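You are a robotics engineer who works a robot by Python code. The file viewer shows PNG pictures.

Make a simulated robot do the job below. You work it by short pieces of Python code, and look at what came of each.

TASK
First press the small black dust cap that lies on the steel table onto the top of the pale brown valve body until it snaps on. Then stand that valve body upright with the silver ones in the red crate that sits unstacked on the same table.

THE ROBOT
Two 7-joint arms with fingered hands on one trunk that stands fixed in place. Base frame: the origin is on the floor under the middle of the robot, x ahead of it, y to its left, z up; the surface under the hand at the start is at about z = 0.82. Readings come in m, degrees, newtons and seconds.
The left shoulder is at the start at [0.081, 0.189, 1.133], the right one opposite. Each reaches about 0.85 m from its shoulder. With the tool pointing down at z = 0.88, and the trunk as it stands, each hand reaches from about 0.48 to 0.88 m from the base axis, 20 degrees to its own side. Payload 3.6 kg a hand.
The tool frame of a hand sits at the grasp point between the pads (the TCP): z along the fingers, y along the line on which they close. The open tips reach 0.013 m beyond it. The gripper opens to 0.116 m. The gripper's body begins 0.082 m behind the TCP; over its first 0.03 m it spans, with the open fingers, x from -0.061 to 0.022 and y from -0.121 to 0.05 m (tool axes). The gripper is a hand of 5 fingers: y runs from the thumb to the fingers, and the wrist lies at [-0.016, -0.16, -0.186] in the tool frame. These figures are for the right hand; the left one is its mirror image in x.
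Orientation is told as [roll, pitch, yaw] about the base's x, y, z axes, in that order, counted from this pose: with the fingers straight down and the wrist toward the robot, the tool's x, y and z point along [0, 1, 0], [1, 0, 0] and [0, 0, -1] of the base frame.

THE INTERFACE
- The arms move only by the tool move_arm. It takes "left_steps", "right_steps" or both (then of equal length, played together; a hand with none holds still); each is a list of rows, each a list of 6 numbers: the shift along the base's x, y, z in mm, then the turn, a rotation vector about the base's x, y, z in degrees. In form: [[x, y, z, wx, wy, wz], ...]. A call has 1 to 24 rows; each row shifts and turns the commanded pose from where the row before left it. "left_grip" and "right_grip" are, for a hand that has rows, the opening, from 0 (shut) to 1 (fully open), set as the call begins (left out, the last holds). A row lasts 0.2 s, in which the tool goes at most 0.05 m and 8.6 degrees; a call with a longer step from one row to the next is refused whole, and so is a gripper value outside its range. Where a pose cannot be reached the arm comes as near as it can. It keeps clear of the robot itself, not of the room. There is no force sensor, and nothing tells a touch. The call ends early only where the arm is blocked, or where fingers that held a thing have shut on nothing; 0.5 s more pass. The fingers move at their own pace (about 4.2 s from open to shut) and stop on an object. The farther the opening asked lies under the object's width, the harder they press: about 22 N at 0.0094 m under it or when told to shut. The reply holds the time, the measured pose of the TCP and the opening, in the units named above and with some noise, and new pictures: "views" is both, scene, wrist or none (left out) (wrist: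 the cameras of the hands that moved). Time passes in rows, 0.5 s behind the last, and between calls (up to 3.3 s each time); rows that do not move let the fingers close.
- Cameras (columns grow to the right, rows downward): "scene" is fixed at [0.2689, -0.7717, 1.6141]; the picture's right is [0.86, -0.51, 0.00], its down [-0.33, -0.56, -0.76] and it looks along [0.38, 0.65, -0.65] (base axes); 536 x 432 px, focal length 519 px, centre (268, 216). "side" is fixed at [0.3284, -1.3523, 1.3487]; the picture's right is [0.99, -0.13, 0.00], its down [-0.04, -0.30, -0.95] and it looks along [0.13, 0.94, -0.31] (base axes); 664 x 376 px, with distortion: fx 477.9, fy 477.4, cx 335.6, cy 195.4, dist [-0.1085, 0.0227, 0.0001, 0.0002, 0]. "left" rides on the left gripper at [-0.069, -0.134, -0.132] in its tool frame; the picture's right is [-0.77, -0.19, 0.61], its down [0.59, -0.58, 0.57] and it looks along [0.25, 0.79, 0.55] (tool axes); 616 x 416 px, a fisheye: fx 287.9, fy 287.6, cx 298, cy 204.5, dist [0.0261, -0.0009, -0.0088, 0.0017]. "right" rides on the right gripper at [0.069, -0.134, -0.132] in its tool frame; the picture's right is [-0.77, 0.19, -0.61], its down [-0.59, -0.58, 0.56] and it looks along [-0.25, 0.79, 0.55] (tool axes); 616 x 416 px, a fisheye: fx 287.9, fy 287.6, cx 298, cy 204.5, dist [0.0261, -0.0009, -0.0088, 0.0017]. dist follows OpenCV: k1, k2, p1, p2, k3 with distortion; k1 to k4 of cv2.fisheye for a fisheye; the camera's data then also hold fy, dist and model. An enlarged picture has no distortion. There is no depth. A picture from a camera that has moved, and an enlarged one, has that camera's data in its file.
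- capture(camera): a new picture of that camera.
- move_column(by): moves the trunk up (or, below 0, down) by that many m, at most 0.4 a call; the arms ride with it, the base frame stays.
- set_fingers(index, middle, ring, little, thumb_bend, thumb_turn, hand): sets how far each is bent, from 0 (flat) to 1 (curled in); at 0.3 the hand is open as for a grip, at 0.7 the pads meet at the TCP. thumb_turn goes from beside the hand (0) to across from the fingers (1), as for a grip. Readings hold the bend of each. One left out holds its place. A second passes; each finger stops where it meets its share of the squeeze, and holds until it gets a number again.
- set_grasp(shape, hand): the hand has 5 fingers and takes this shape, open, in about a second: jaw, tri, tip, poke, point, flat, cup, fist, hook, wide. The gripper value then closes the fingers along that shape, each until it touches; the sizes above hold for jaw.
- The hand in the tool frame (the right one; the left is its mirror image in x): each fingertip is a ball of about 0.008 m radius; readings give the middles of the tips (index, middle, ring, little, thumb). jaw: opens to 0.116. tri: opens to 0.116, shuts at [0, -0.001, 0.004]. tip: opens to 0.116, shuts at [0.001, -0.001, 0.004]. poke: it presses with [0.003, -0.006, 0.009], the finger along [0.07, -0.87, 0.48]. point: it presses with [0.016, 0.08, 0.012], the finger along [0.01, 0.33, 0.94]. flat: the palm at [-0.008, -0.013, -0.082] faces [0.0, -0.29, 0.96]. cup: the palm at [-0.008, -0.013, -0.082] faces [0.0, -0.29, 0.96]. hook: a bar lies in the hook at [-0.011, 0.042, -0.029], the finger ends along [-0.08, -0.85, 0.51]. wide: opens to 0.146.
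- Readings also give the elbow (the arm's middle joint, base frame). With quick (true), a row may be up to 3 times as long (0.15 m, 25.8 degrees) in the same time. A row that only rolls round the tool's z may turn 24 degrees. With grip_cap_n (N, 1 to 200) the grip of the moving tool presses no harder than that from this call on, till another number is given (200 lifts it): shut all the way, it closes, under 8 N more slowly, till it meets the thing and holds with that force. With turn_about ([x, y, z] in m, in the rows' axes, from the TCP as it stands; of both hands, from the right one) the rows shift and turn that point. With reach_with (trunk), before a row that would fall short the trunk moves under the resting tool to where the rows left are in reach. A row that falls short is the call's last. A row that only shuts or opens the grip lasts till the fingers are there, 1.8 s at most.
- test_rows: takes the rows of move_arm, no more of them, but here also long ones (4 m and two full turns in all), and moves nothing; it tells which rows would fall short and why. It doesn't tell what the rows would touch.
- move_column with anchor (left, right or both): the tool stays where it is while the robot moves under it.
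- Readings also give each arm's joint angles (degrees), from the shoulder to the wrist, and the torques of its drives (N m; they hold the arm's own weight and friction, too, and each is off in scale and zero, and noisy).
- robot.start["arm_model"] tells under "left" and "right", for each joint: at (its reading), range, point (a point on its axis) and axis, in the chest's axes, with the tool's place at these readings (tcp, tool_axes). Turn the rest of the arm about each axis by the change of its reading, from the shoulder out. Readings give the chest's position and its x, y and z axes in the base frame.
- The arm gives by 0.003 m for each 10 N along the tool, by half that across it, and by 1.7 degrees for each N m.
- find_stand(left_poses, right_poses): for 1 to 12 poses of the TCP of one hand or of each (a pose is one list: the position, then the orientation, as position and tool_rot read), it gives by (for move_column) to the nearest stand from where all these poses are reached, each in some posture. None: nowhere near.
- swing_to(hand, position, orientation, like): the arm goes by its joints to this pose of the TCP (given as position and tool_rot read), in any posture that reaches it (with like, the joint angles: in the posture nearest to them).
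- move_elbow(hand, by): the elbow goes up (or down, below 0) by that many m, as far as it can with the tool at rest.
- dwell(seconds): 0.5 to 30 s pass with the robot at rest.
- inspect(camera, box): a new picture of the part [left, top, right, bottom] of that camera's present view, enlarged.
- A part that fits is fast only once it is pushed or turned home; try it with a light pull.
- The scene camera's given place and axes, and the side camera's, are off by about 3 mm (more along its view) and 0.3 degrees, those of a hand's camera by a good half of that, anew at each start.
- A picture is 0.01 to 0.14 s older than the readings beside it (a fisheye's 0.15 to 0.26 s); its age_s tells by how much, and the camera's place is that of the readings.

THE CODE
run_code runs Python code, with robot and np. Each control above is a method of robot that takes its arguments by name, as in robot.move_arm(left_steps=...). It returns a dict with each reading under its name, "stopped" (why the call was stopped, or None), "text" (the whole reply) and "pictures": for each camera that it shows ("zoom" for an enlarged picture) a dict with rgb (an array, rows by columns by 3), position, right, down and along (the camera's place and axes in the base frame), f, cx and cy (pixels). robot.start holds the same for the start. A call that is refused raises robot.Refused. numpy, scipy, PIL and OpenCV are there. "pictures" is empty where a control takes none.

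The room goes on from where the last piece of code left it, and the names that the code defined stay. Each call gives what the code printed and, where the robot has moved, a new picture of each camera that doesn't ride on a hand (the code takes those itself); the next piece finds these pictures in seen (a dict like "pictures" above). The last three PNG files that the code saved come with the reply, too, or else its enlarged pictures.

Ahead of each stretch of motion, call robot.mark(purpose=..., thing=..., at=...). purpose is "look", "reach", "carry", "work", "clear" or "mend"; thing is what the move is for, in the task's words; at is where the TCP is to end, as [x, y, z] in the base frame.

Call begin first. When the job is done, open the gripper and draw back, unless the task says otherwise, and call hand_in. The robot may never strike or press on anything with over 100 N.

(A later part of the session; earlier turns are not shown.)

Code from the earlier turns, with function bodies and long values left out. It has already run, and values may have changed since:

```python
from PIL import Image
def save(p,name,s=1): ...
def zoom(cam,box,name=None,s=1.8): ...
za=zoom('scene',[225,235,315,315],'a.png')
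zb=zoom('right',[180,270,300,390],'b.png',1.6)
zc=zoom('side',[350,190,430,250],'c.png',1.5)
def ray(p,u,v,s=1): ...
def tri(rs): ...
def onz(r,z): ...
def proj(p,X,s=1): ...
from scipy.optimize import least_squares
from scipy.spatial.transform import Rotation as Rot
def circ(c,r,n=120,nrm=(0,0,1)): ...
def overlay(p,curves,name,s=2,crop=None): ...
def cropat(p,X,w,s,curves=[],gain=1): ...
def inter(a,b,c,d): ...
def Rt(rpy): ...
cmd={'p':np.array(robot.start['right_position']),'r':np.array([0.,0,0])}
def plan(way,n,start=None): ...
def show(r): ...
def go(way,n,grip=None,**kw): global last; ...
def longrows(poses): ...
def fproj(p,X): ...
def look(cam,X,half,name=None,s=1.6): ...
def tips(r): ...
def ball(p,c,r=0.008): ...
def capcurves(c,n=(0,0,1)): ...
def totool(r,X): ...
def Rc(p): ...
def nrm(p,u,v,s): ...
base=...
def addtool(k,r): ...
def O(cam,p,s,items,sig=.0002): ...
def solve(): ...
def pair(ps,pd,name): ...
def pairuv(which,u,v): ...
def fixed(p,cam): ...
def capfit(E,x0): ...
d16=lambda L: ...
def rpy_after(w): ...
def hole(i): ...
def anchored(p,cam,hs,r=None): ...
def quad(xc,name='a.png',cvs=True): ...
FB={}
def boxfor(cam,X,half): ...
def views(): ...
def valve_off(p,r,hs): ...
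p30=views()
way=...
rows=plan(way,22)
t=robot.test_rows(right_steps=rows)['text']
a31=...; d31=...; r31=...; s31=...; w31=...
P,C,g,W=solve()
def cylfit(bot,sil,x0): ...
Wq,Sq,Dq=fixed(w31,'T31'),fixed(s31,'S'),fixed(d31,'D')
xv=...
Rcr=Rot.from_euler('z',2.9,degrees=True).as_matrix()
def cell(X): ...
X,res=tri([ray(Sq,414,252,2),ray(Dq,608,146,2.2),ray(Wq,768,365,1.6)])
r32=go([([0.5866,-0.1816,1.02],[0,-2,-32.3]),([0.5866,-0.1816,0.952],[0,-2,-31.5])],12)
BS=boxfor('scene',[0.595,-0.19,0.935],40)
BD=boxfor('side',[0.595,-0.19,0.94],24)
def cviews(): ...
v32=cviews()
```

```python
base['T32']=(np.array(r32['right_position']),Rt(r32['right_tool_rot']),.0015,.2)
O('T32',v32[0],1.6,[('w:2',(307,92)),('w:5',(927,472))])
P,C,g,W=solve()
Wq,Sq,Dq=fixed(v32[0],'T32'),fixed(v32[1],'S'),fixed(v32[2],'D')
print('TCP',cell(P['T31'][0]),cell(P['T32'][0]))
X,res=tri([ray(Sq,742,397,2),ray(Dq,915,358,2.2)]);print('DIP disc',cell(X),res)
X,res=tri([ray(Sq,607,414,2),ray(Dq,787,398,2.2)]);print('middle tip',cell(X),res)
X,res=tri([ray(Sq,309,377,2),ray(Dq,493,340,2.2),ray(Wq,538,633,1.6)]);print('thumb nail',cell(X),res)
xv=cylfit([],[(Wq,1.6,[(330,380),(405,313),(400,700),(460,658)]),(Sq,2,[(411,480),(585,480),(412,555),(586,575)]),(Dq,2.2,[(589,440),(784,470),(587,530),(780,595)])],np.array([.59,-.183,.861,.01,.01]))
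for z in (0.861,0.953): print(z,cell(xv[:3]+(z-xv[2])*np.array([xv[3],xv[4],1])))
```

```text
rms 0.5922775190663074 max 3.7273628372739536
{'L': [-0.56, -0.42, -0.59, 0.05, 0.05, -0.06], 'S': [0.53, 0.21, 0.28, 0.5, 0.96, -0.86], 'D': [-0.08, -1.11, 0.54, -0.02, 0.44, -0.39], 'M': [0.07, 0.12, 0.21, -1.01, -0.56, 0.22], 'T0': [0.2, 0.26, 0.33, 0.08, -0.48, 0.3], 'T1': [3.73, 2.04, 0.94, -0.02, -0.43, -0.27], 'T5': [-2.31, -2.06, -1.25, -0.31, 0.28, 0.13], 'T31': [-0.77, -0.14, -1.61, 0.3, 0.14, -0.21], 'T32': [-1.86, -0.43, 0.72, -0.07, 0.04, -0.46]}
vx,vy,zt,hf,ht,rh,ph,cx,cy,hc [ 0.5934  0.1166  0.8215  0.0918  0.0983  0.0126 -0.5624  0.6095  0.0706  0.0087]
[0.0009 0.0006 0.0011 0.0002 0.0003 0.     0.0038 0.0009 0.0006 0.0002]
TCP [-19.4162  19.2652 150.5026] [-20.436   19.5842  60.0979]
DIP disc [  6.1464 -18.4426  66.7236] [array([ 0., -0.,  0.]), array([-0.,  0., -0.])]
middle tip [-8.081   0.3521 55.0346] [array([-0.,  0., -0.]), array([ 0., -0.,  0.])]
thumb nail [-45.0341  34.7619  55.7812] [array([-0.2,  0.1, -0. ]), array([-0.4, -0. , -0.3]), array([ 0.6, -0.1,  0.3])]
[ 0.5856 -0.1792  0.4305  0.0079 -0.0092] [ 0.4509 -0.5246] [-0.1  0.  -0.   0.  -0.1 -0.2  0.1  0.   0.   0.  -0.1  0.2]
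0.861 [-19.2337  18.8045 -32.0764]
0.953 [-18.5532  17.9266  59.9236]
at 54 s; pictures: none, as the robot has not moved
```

```python
robot.mark(purpose='carry',thing='pale brown valve body',at=[0.588,-0.182,0.916])
r33=go([([0.5870,-0.1814,0.9145],[0,-2,-31.8])],9)
v33=cviews()
```

```text
stopped None
time 56.4
right_position [0.5882, -0.1839, 0.9168]
right_tool_rot [0.1, -2.3, -32.0]
right_finger_gap 0.0256
right_bend [0.61, 0.61, 1.0, 1.0, 0.6, 1.0]
right_fingertips [[0.0108, 0.0212, 0.0033], [-0.0097, 0.0216, 0.0043], [-0.0263, -0.0251, -0.0647], [-0.0378, -0.0276, -0.0717], [0.0003, -0.0201, 0.0034]]
right_joint angles [83.3, 60.1, -74.9, 117.1, 39.1, -97.9, 106.3]
right_joint torques [16.35, 4.17, 8.71, -1.0, -1.49, -0.25, 0.1]
right_elbow [0.335, -0.3786, 1.1368]
chest position [0.0434, -0.0001, 1.1237]
at 56 s; pictures: scene, side, a.png, b.png, c.png
```

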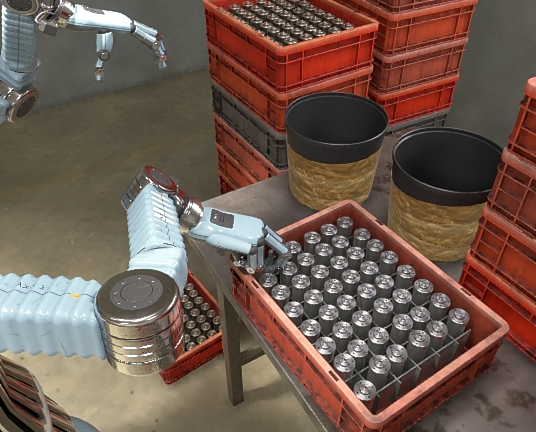

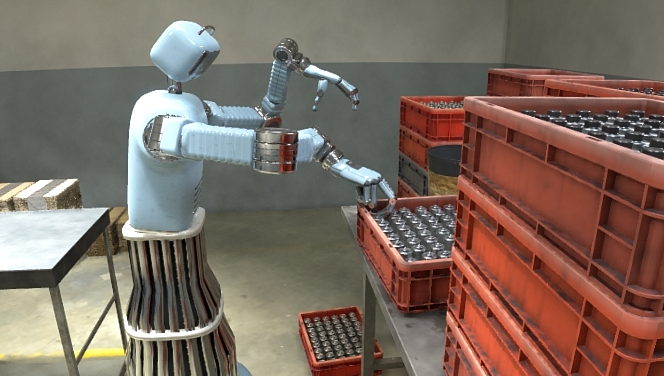

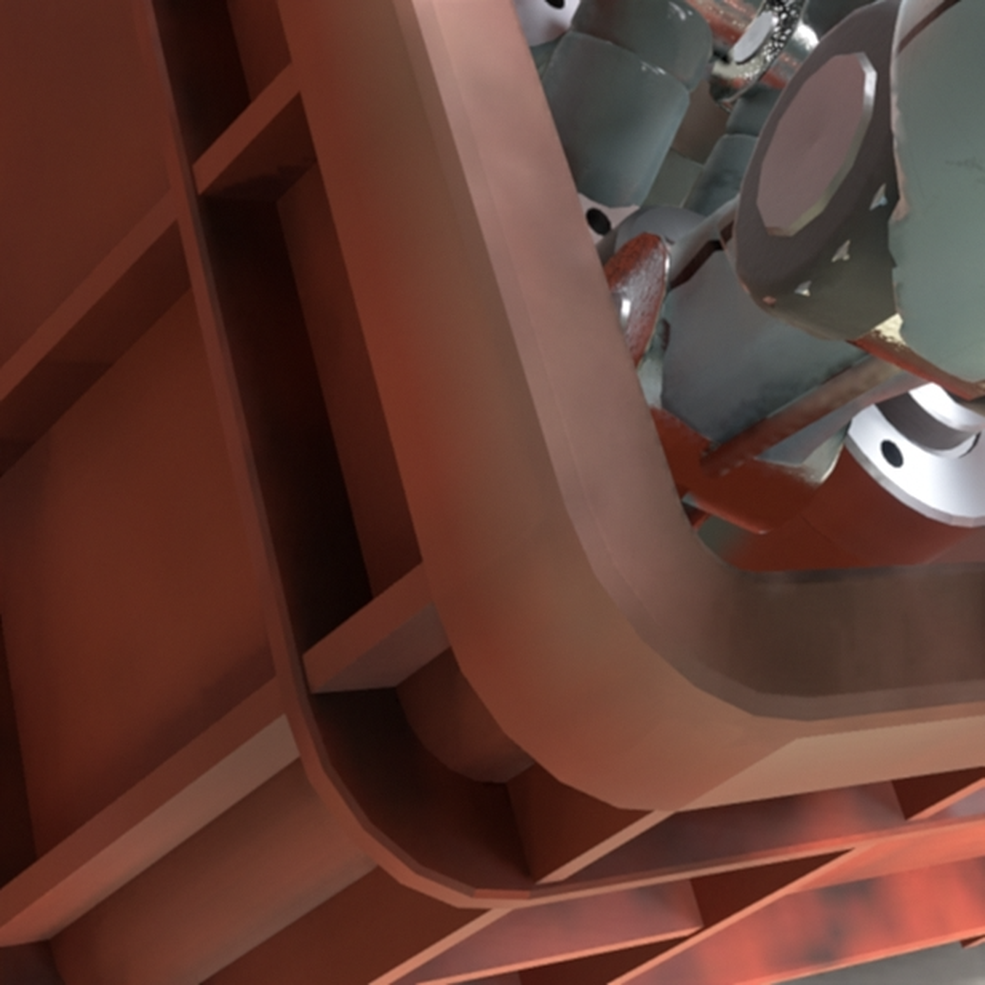

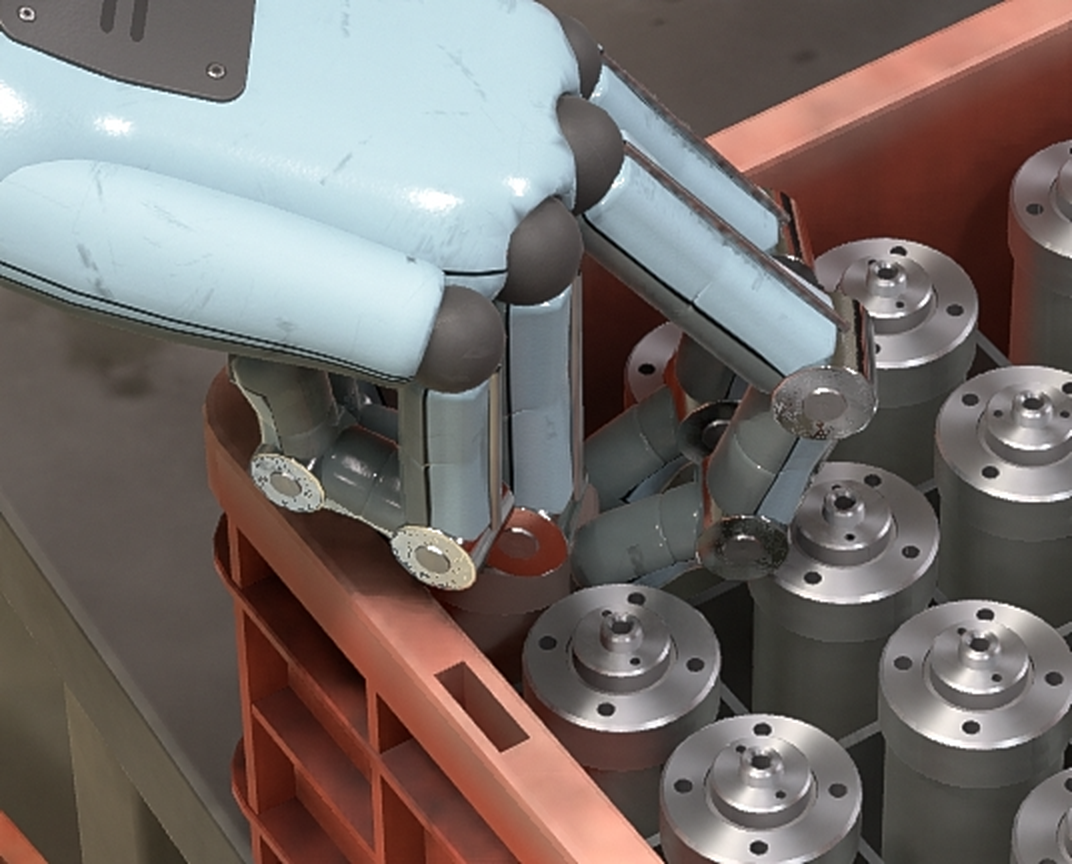

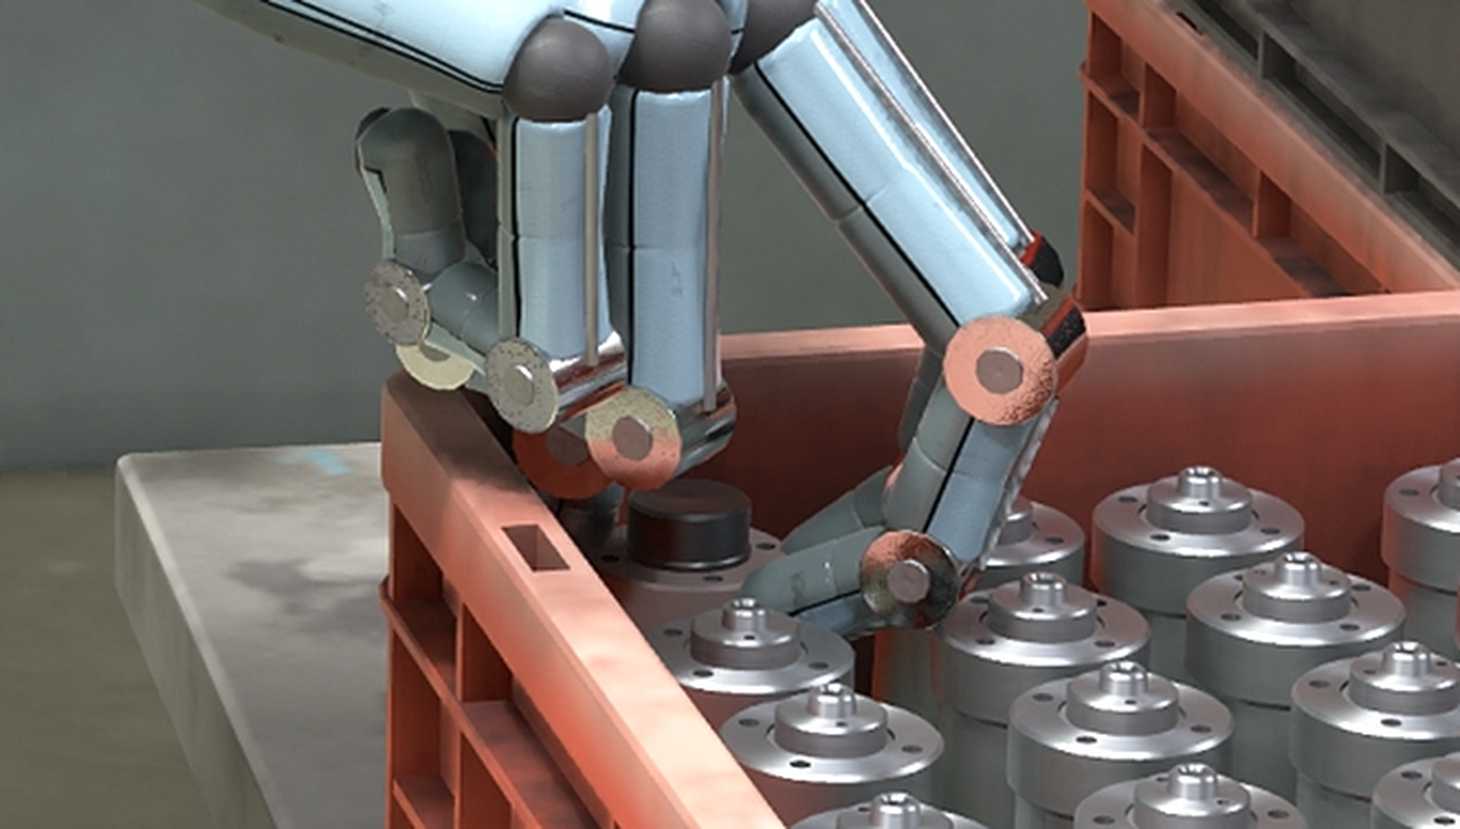

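```python
Sq,Dq=fixed(v33[1],'S'),fixed(v33[2],'D')
X,res=tri([ray(Sq,742,548,2),ray(Dq,909,581,2.2)]);print('DIP disc',cell(X),res,'bottom',cell(X)[2]-98.4)
print('flange z from cap base', [cell(onz(ray(Dq,688,549,2.2),z)) for z in (0.917,0.919)])
```

```text
DIP disc [  6.0481 -19.2102  31.5359] [array([-0.1,  0. , -0. ]), array([ 0.1, -0. ,  0. ])] bottom -66.86410913665816
flange z from cap base [array([-17.2028,  21.276 ,  23.9236]), array([-18.6881,  15.9207,  25.9236])]
at 56 s; pictures: none, as the robot has not moved
```

```python
robot.mark(purpose='clear',thing='pale brown valve body',at=[0.587,-0.181,0.97])
r34=robot.move_arm(right_steps=[[0]*6],right_grip=0.275);show(r34)
v34=cviews()
```

```text
stopped None
time 57.2
right_position [0.5886, -0.1832, 0.9162]
right_tool_rot [0.0, -2.1, -31.8]
right_finger_gap 0.03
right_bend [0.59, 0.59, 1.0, 1.0, 0.6, 1.0]
right_fingertips [[0.0101, 0.0239, 0.004], [-0.0092, 0.0243, 0.003], [-0.0263, -0.0251, -0.0647], [-0.0378, -0.0276, -0.0717], [0.0004, -0.023, 0.0044]]
right_joint angles [83.2, 60.1, -74.9, 117.0, 39.1, -97.8, 106.2]
right_joint torques [15.32, 4.33, 8.69, -1.16, -0.99, 0.08, 0.01]
right_elbow [0.335, -0.3786, 1.1368]
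chest position [0.0434, -0.0001, 1.1236]
at 57 s; pictures: scene, side, a.png, b.png, c.png
```

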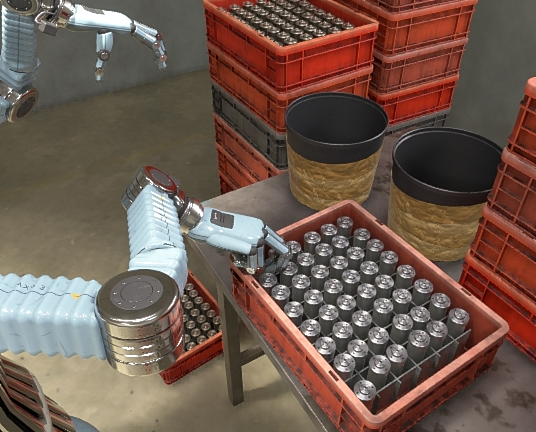

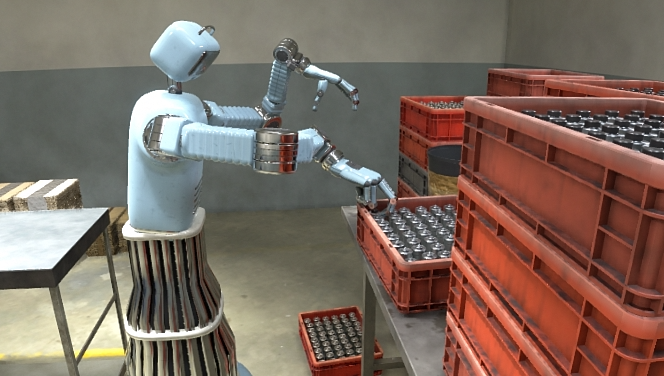

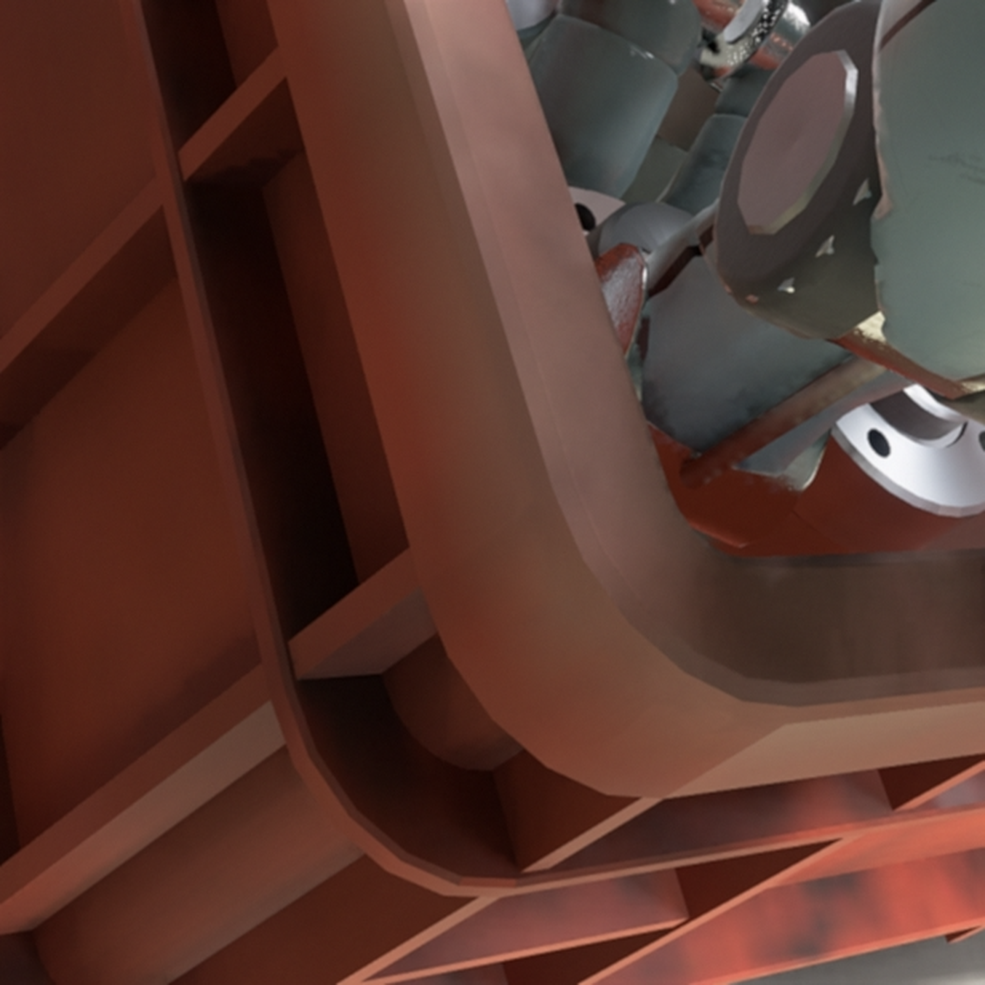

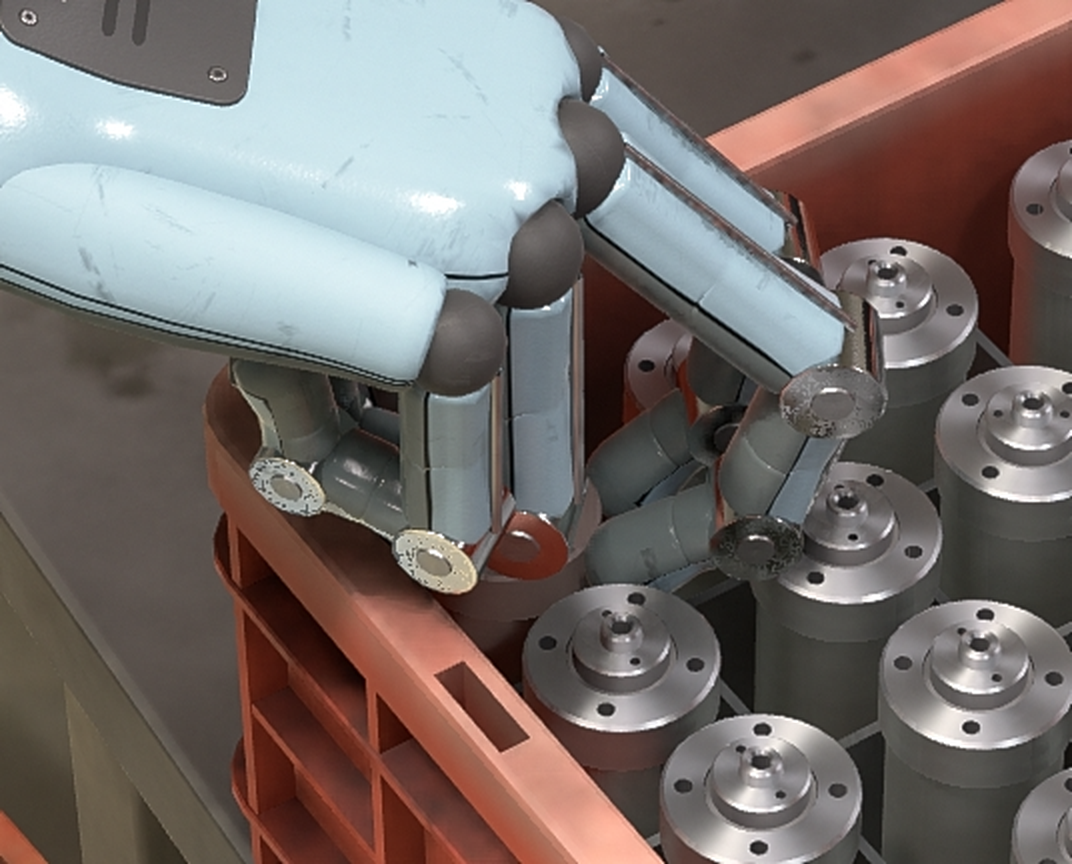

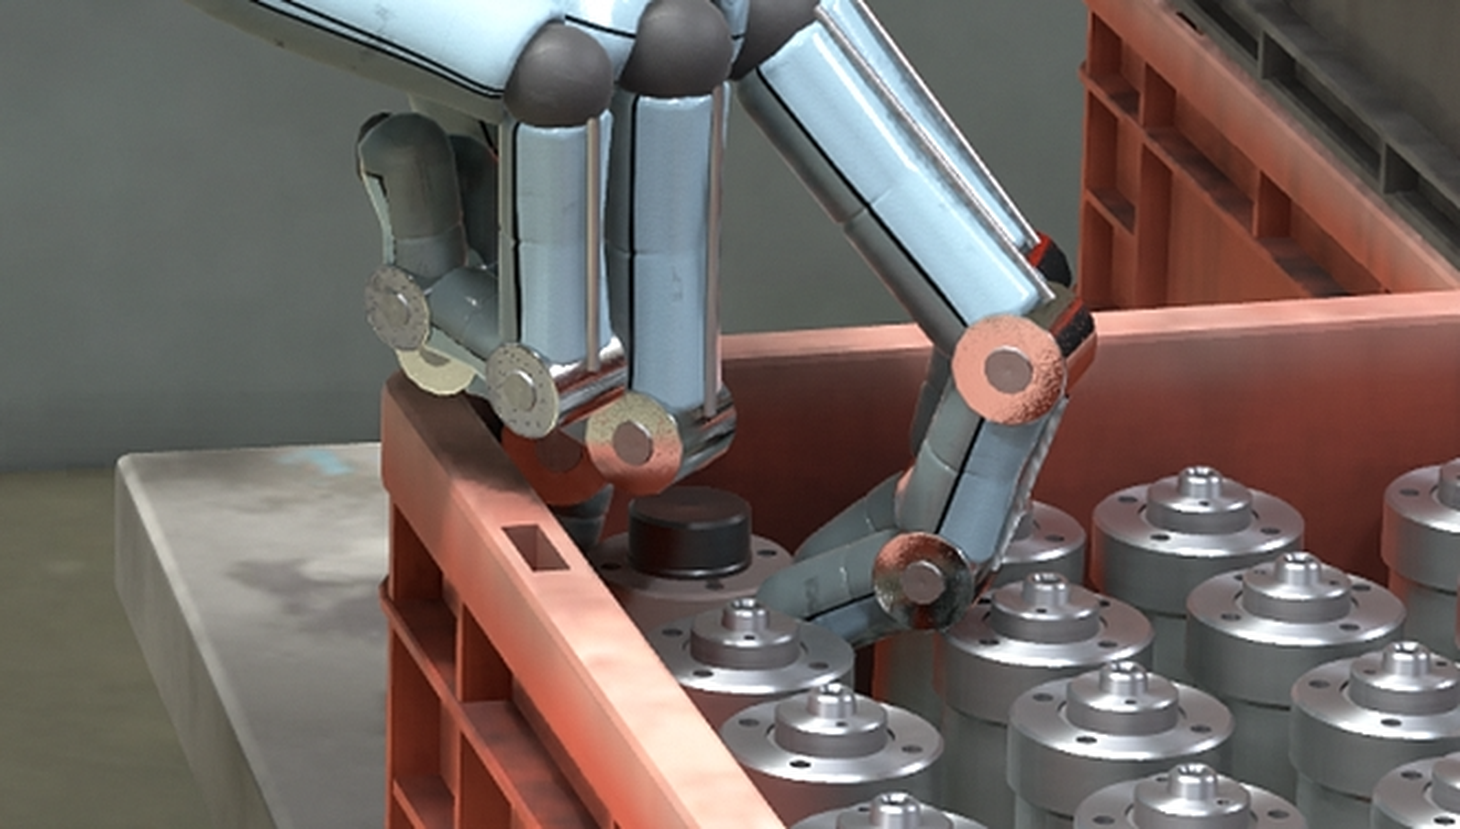

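```python
robot.mark(purpose='clear',thing='pale brown valve body',at=[0.57,-0.17,1.07])
r35=go([([0.5870,-0.1818,0.975],[0,-2,-31.8])],8)
v35=cviews()
```

```text
stopped None
time 59.2
right_position [0.5885, -0.1834, 0.9763]
right_tool_rot [0.0, -2.0, -32.0]
right_finger_gap 0.0307
right_bend [0.59, 0.59, 0.95, 0.96, 0.6, 1.0]
right_fingertips [[0.009, 0.0245, 0.0043], [-0.0092, 0.0243, 0.003], [-0.0265, -0.025, -0.0505], [-0.0375, -0.0293, -0.0603], [-0.0005, -0.0236, 0.0038]]
right_joint angles [89.5, 62.6, -71.2, 117.6, 46.8, -100.7, 102.3]
right_joint torques [16.21, 4.62, 8.43, -1.42, -1.15, -0.4, 0.07]
right_elbow [0.3317, -0.377, 1.1687]
chest position [0.0439, -0.0002, 1.122]
at 59 s; pictures: scene, side, a.png, b.png, c.png
```

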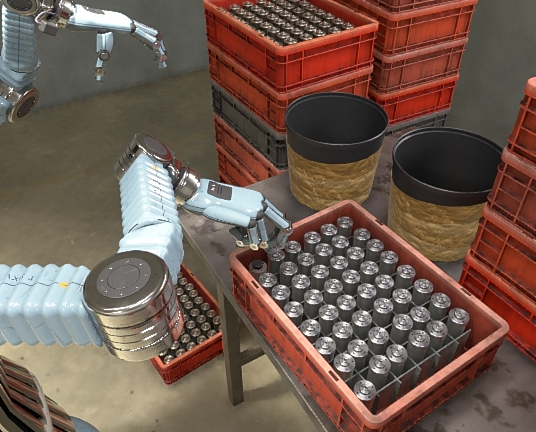

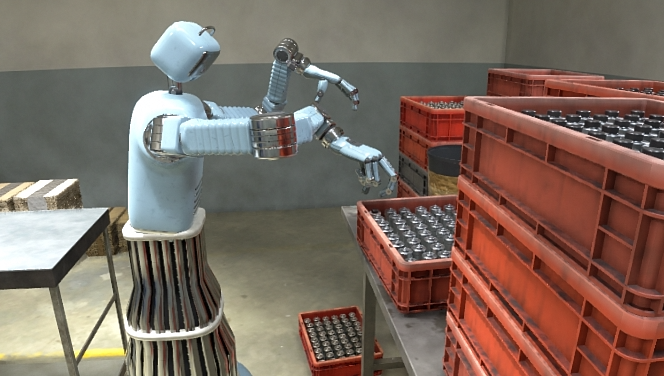

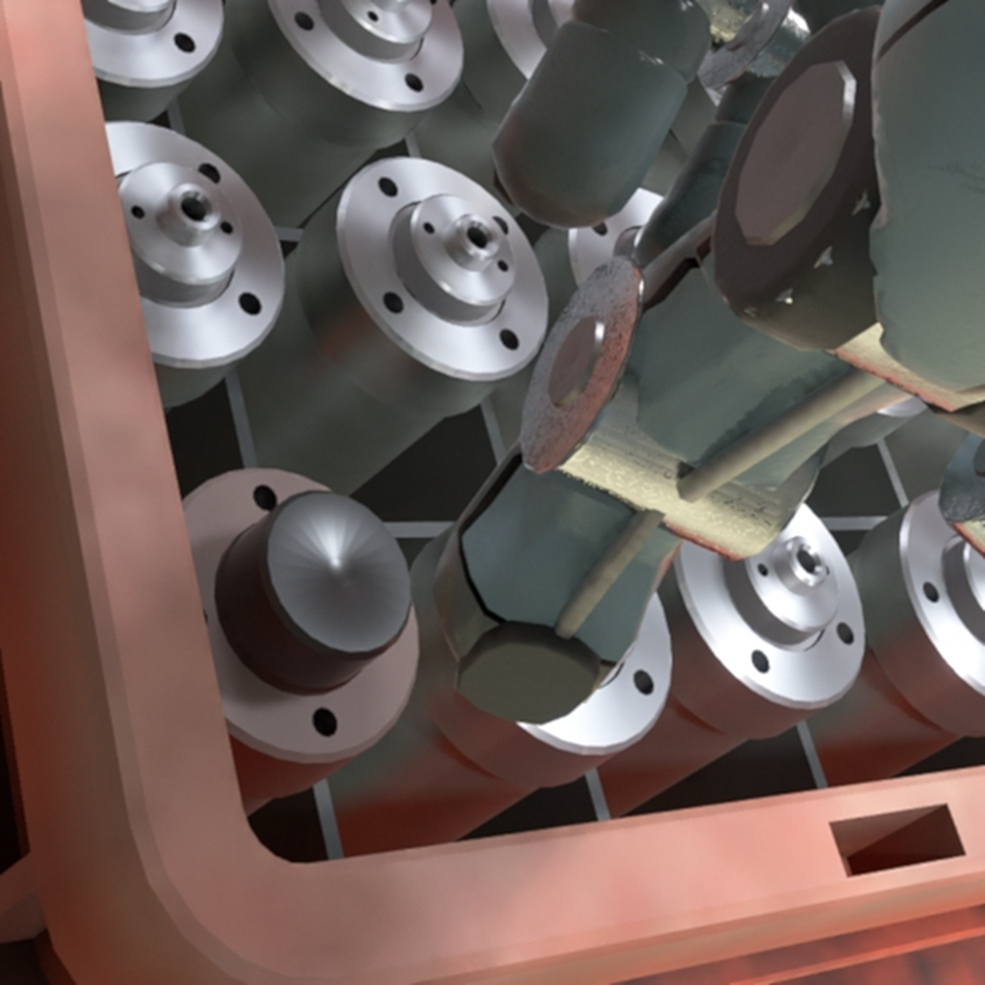

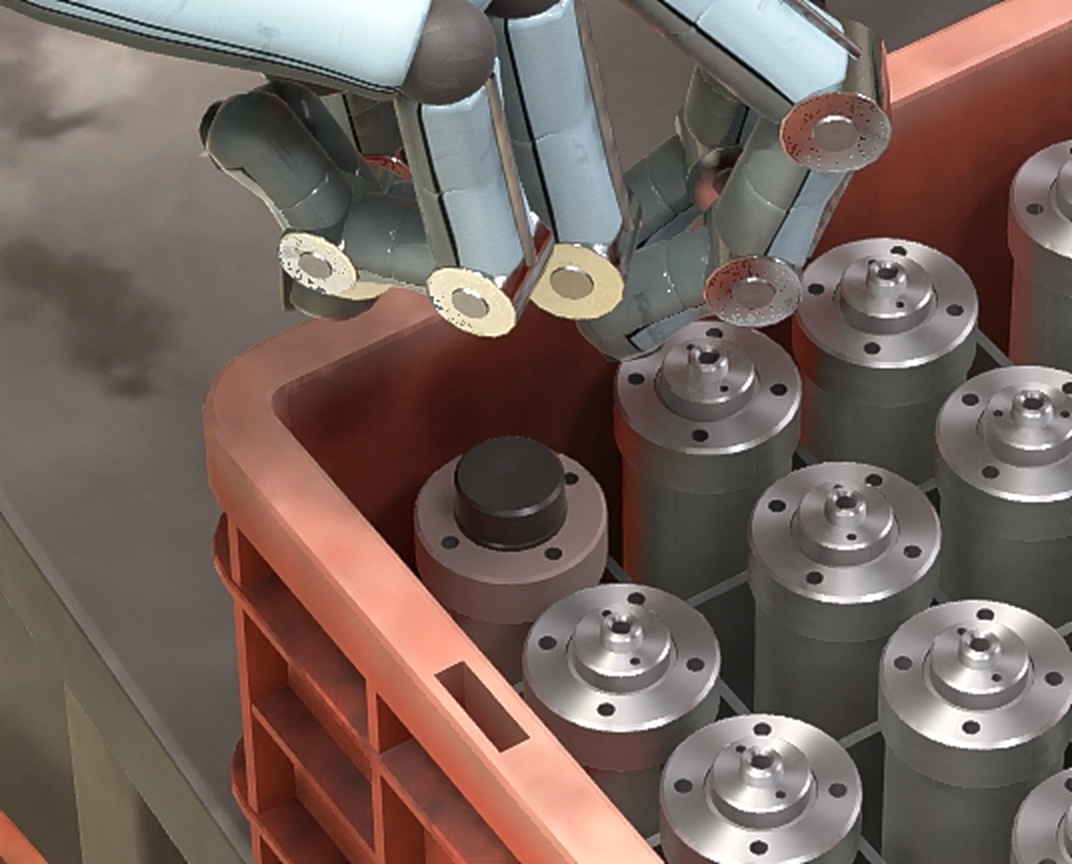

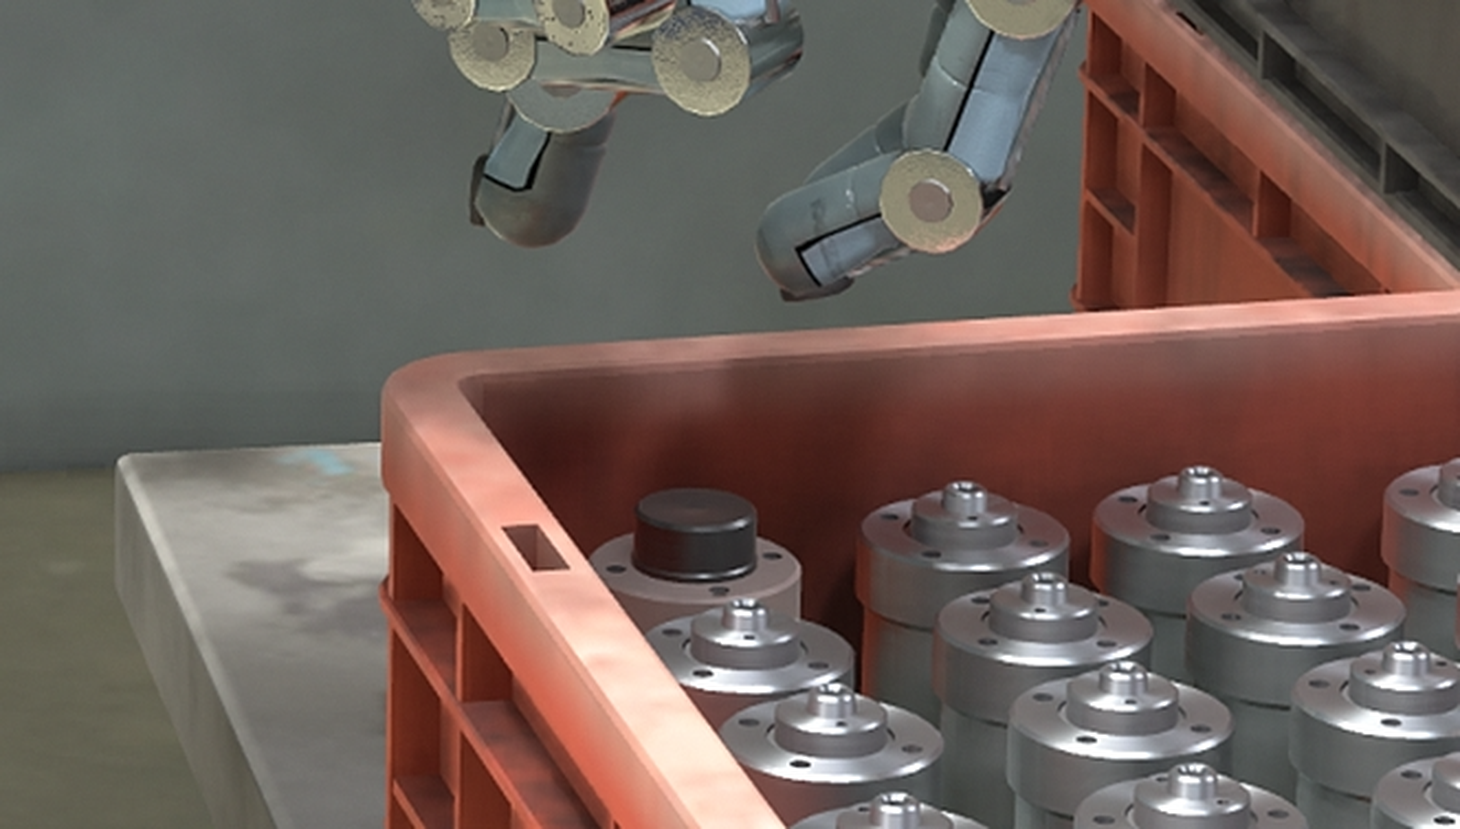

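```python
way=[([0.578,-0.165,1.08],[0,0,-20])]
t=robot.test_rows(right_steps=plan(way,12))['text'];print(t)
if t.startswith('every row'):
    robot.mark(purpose='clear',thing='pale brown valve body',at=[0.578,-0.165,1.08])
    r36=go(way,12,grip=1.0)
b=zoom('scene',BS,'b.png',2);c=zoom('side',BD,'c.png',2.2)
Sq,Dq=fixed(b,'S'),fixed(c,'D')
for u,v in (((450,542),(617,569)),((553,553),(719,591)),((570,478),(771,556)),((510,474),(696,509))):
    X,res=tri([ray(Sq,*u,2),ray(Dq,*v,2.2)]);print(cell(X))
```

```text
every row is in reach
right fingertips at the last pose, as now bent (base frame): [[0.605, -0.166, 1.077], [0.599, -0.184, 1.077], [0.546, -0.182, 1.132], [0.54, -0.191, 1.141], [0.557, -0.158, 1.077]]
stopped None
time 61.9
right_position [0.5801, -0.1667, 1.0814]
right_tool_rot [-0.2, 0.1, -20.1]
right_finger_gap 0.1159
right_bend [0.3, 0.3, 0.95, 0.96, 0.3, 0.98]
right_fingertips [[0.0089, 0.0662, 0.0053], [-0.0095, 0.0659, 0.0052], [-0.0257, -0.0263, -0.0507], [-0.0375, -0.0293, -0.0603], [-0.0001, -0.0656, 0.0039]]
right_joint angles [98.7, 68.3, -62.8, 116.5, 60.7, -97.4, 85.4]
right_joint torques [15.72, 4.0, 8.77, -3.04, -1.07, 0.09, -0.03]
right_elbow [0.3132, -0.3885, 1.2155]
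chest position [0.0438, -0.0002, 1.1225]
[-30.0107  16.0303  23.3407]
[-16.843    4.2584  23.1031]
[-4.9709 17.1973 23.3998]
[-17.4054  16.5722  32.1487]
at 62 s; pictures: scene, side, b.png, c.png
```

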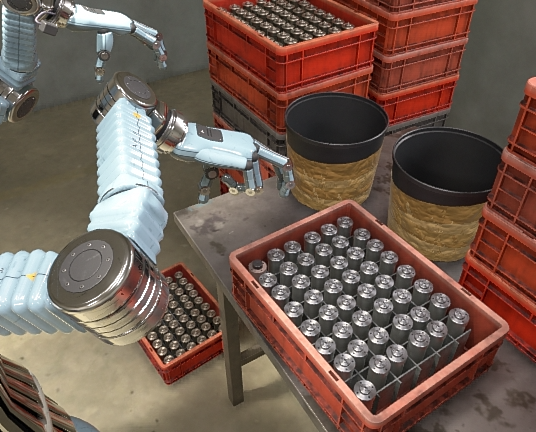

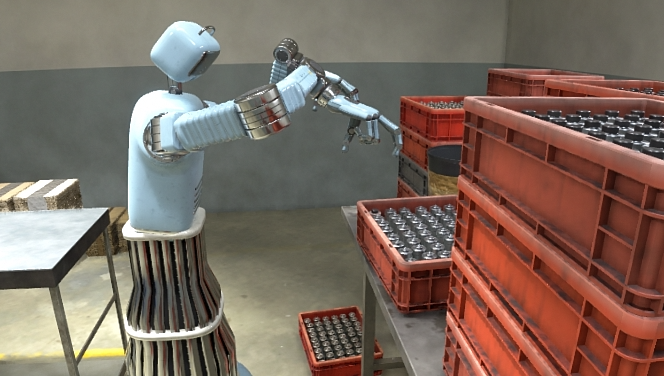

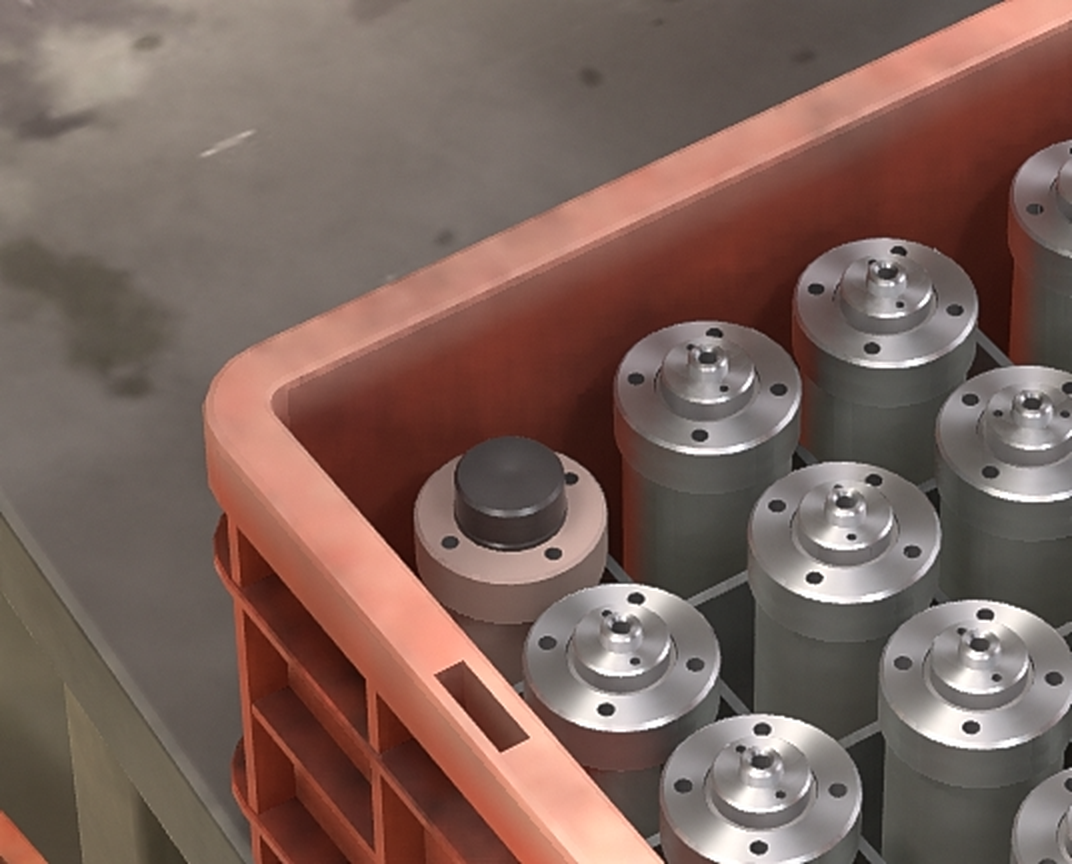

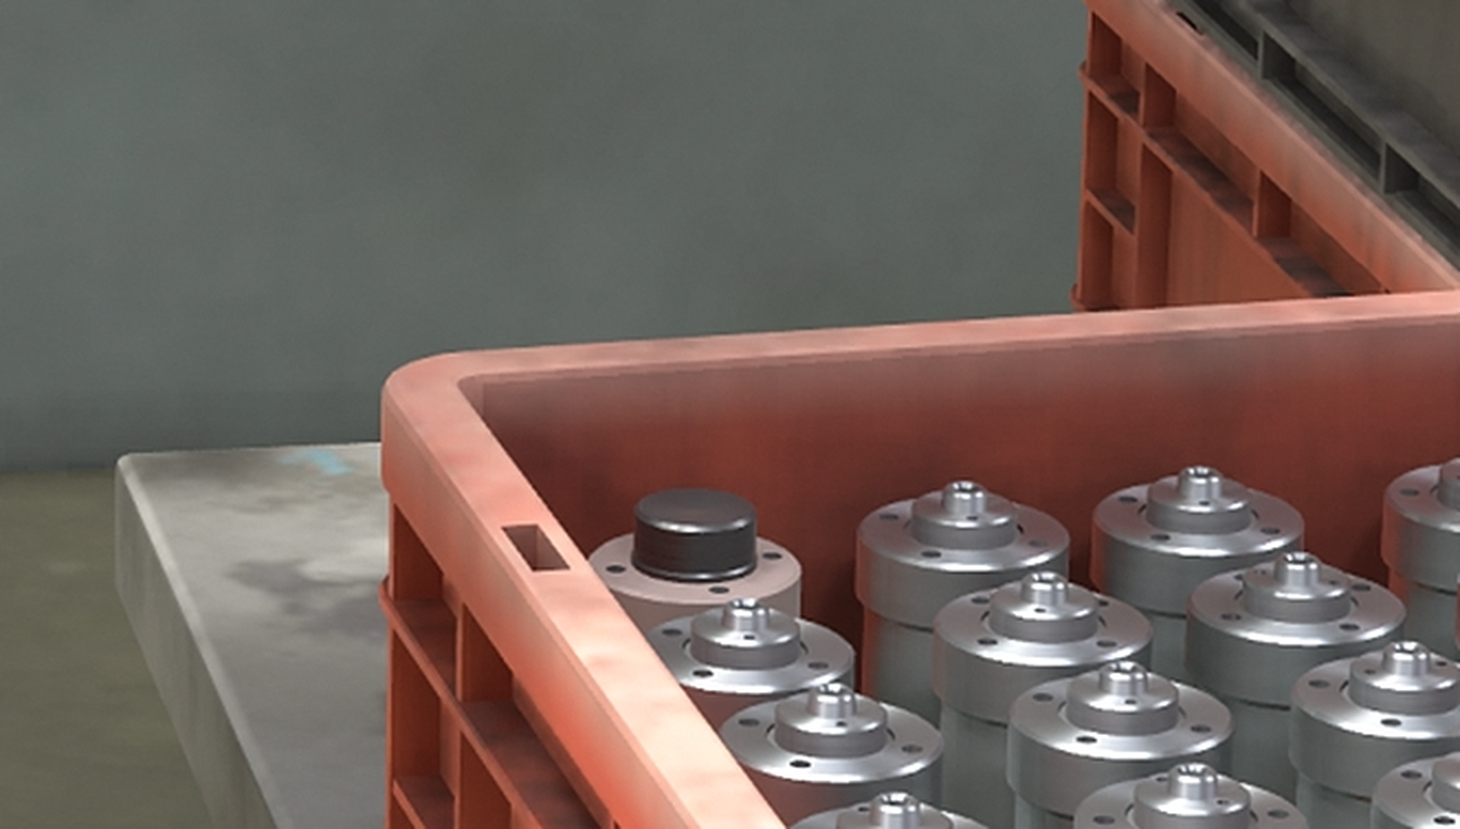

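Request:
hand_in()

```text
Handed in.
```

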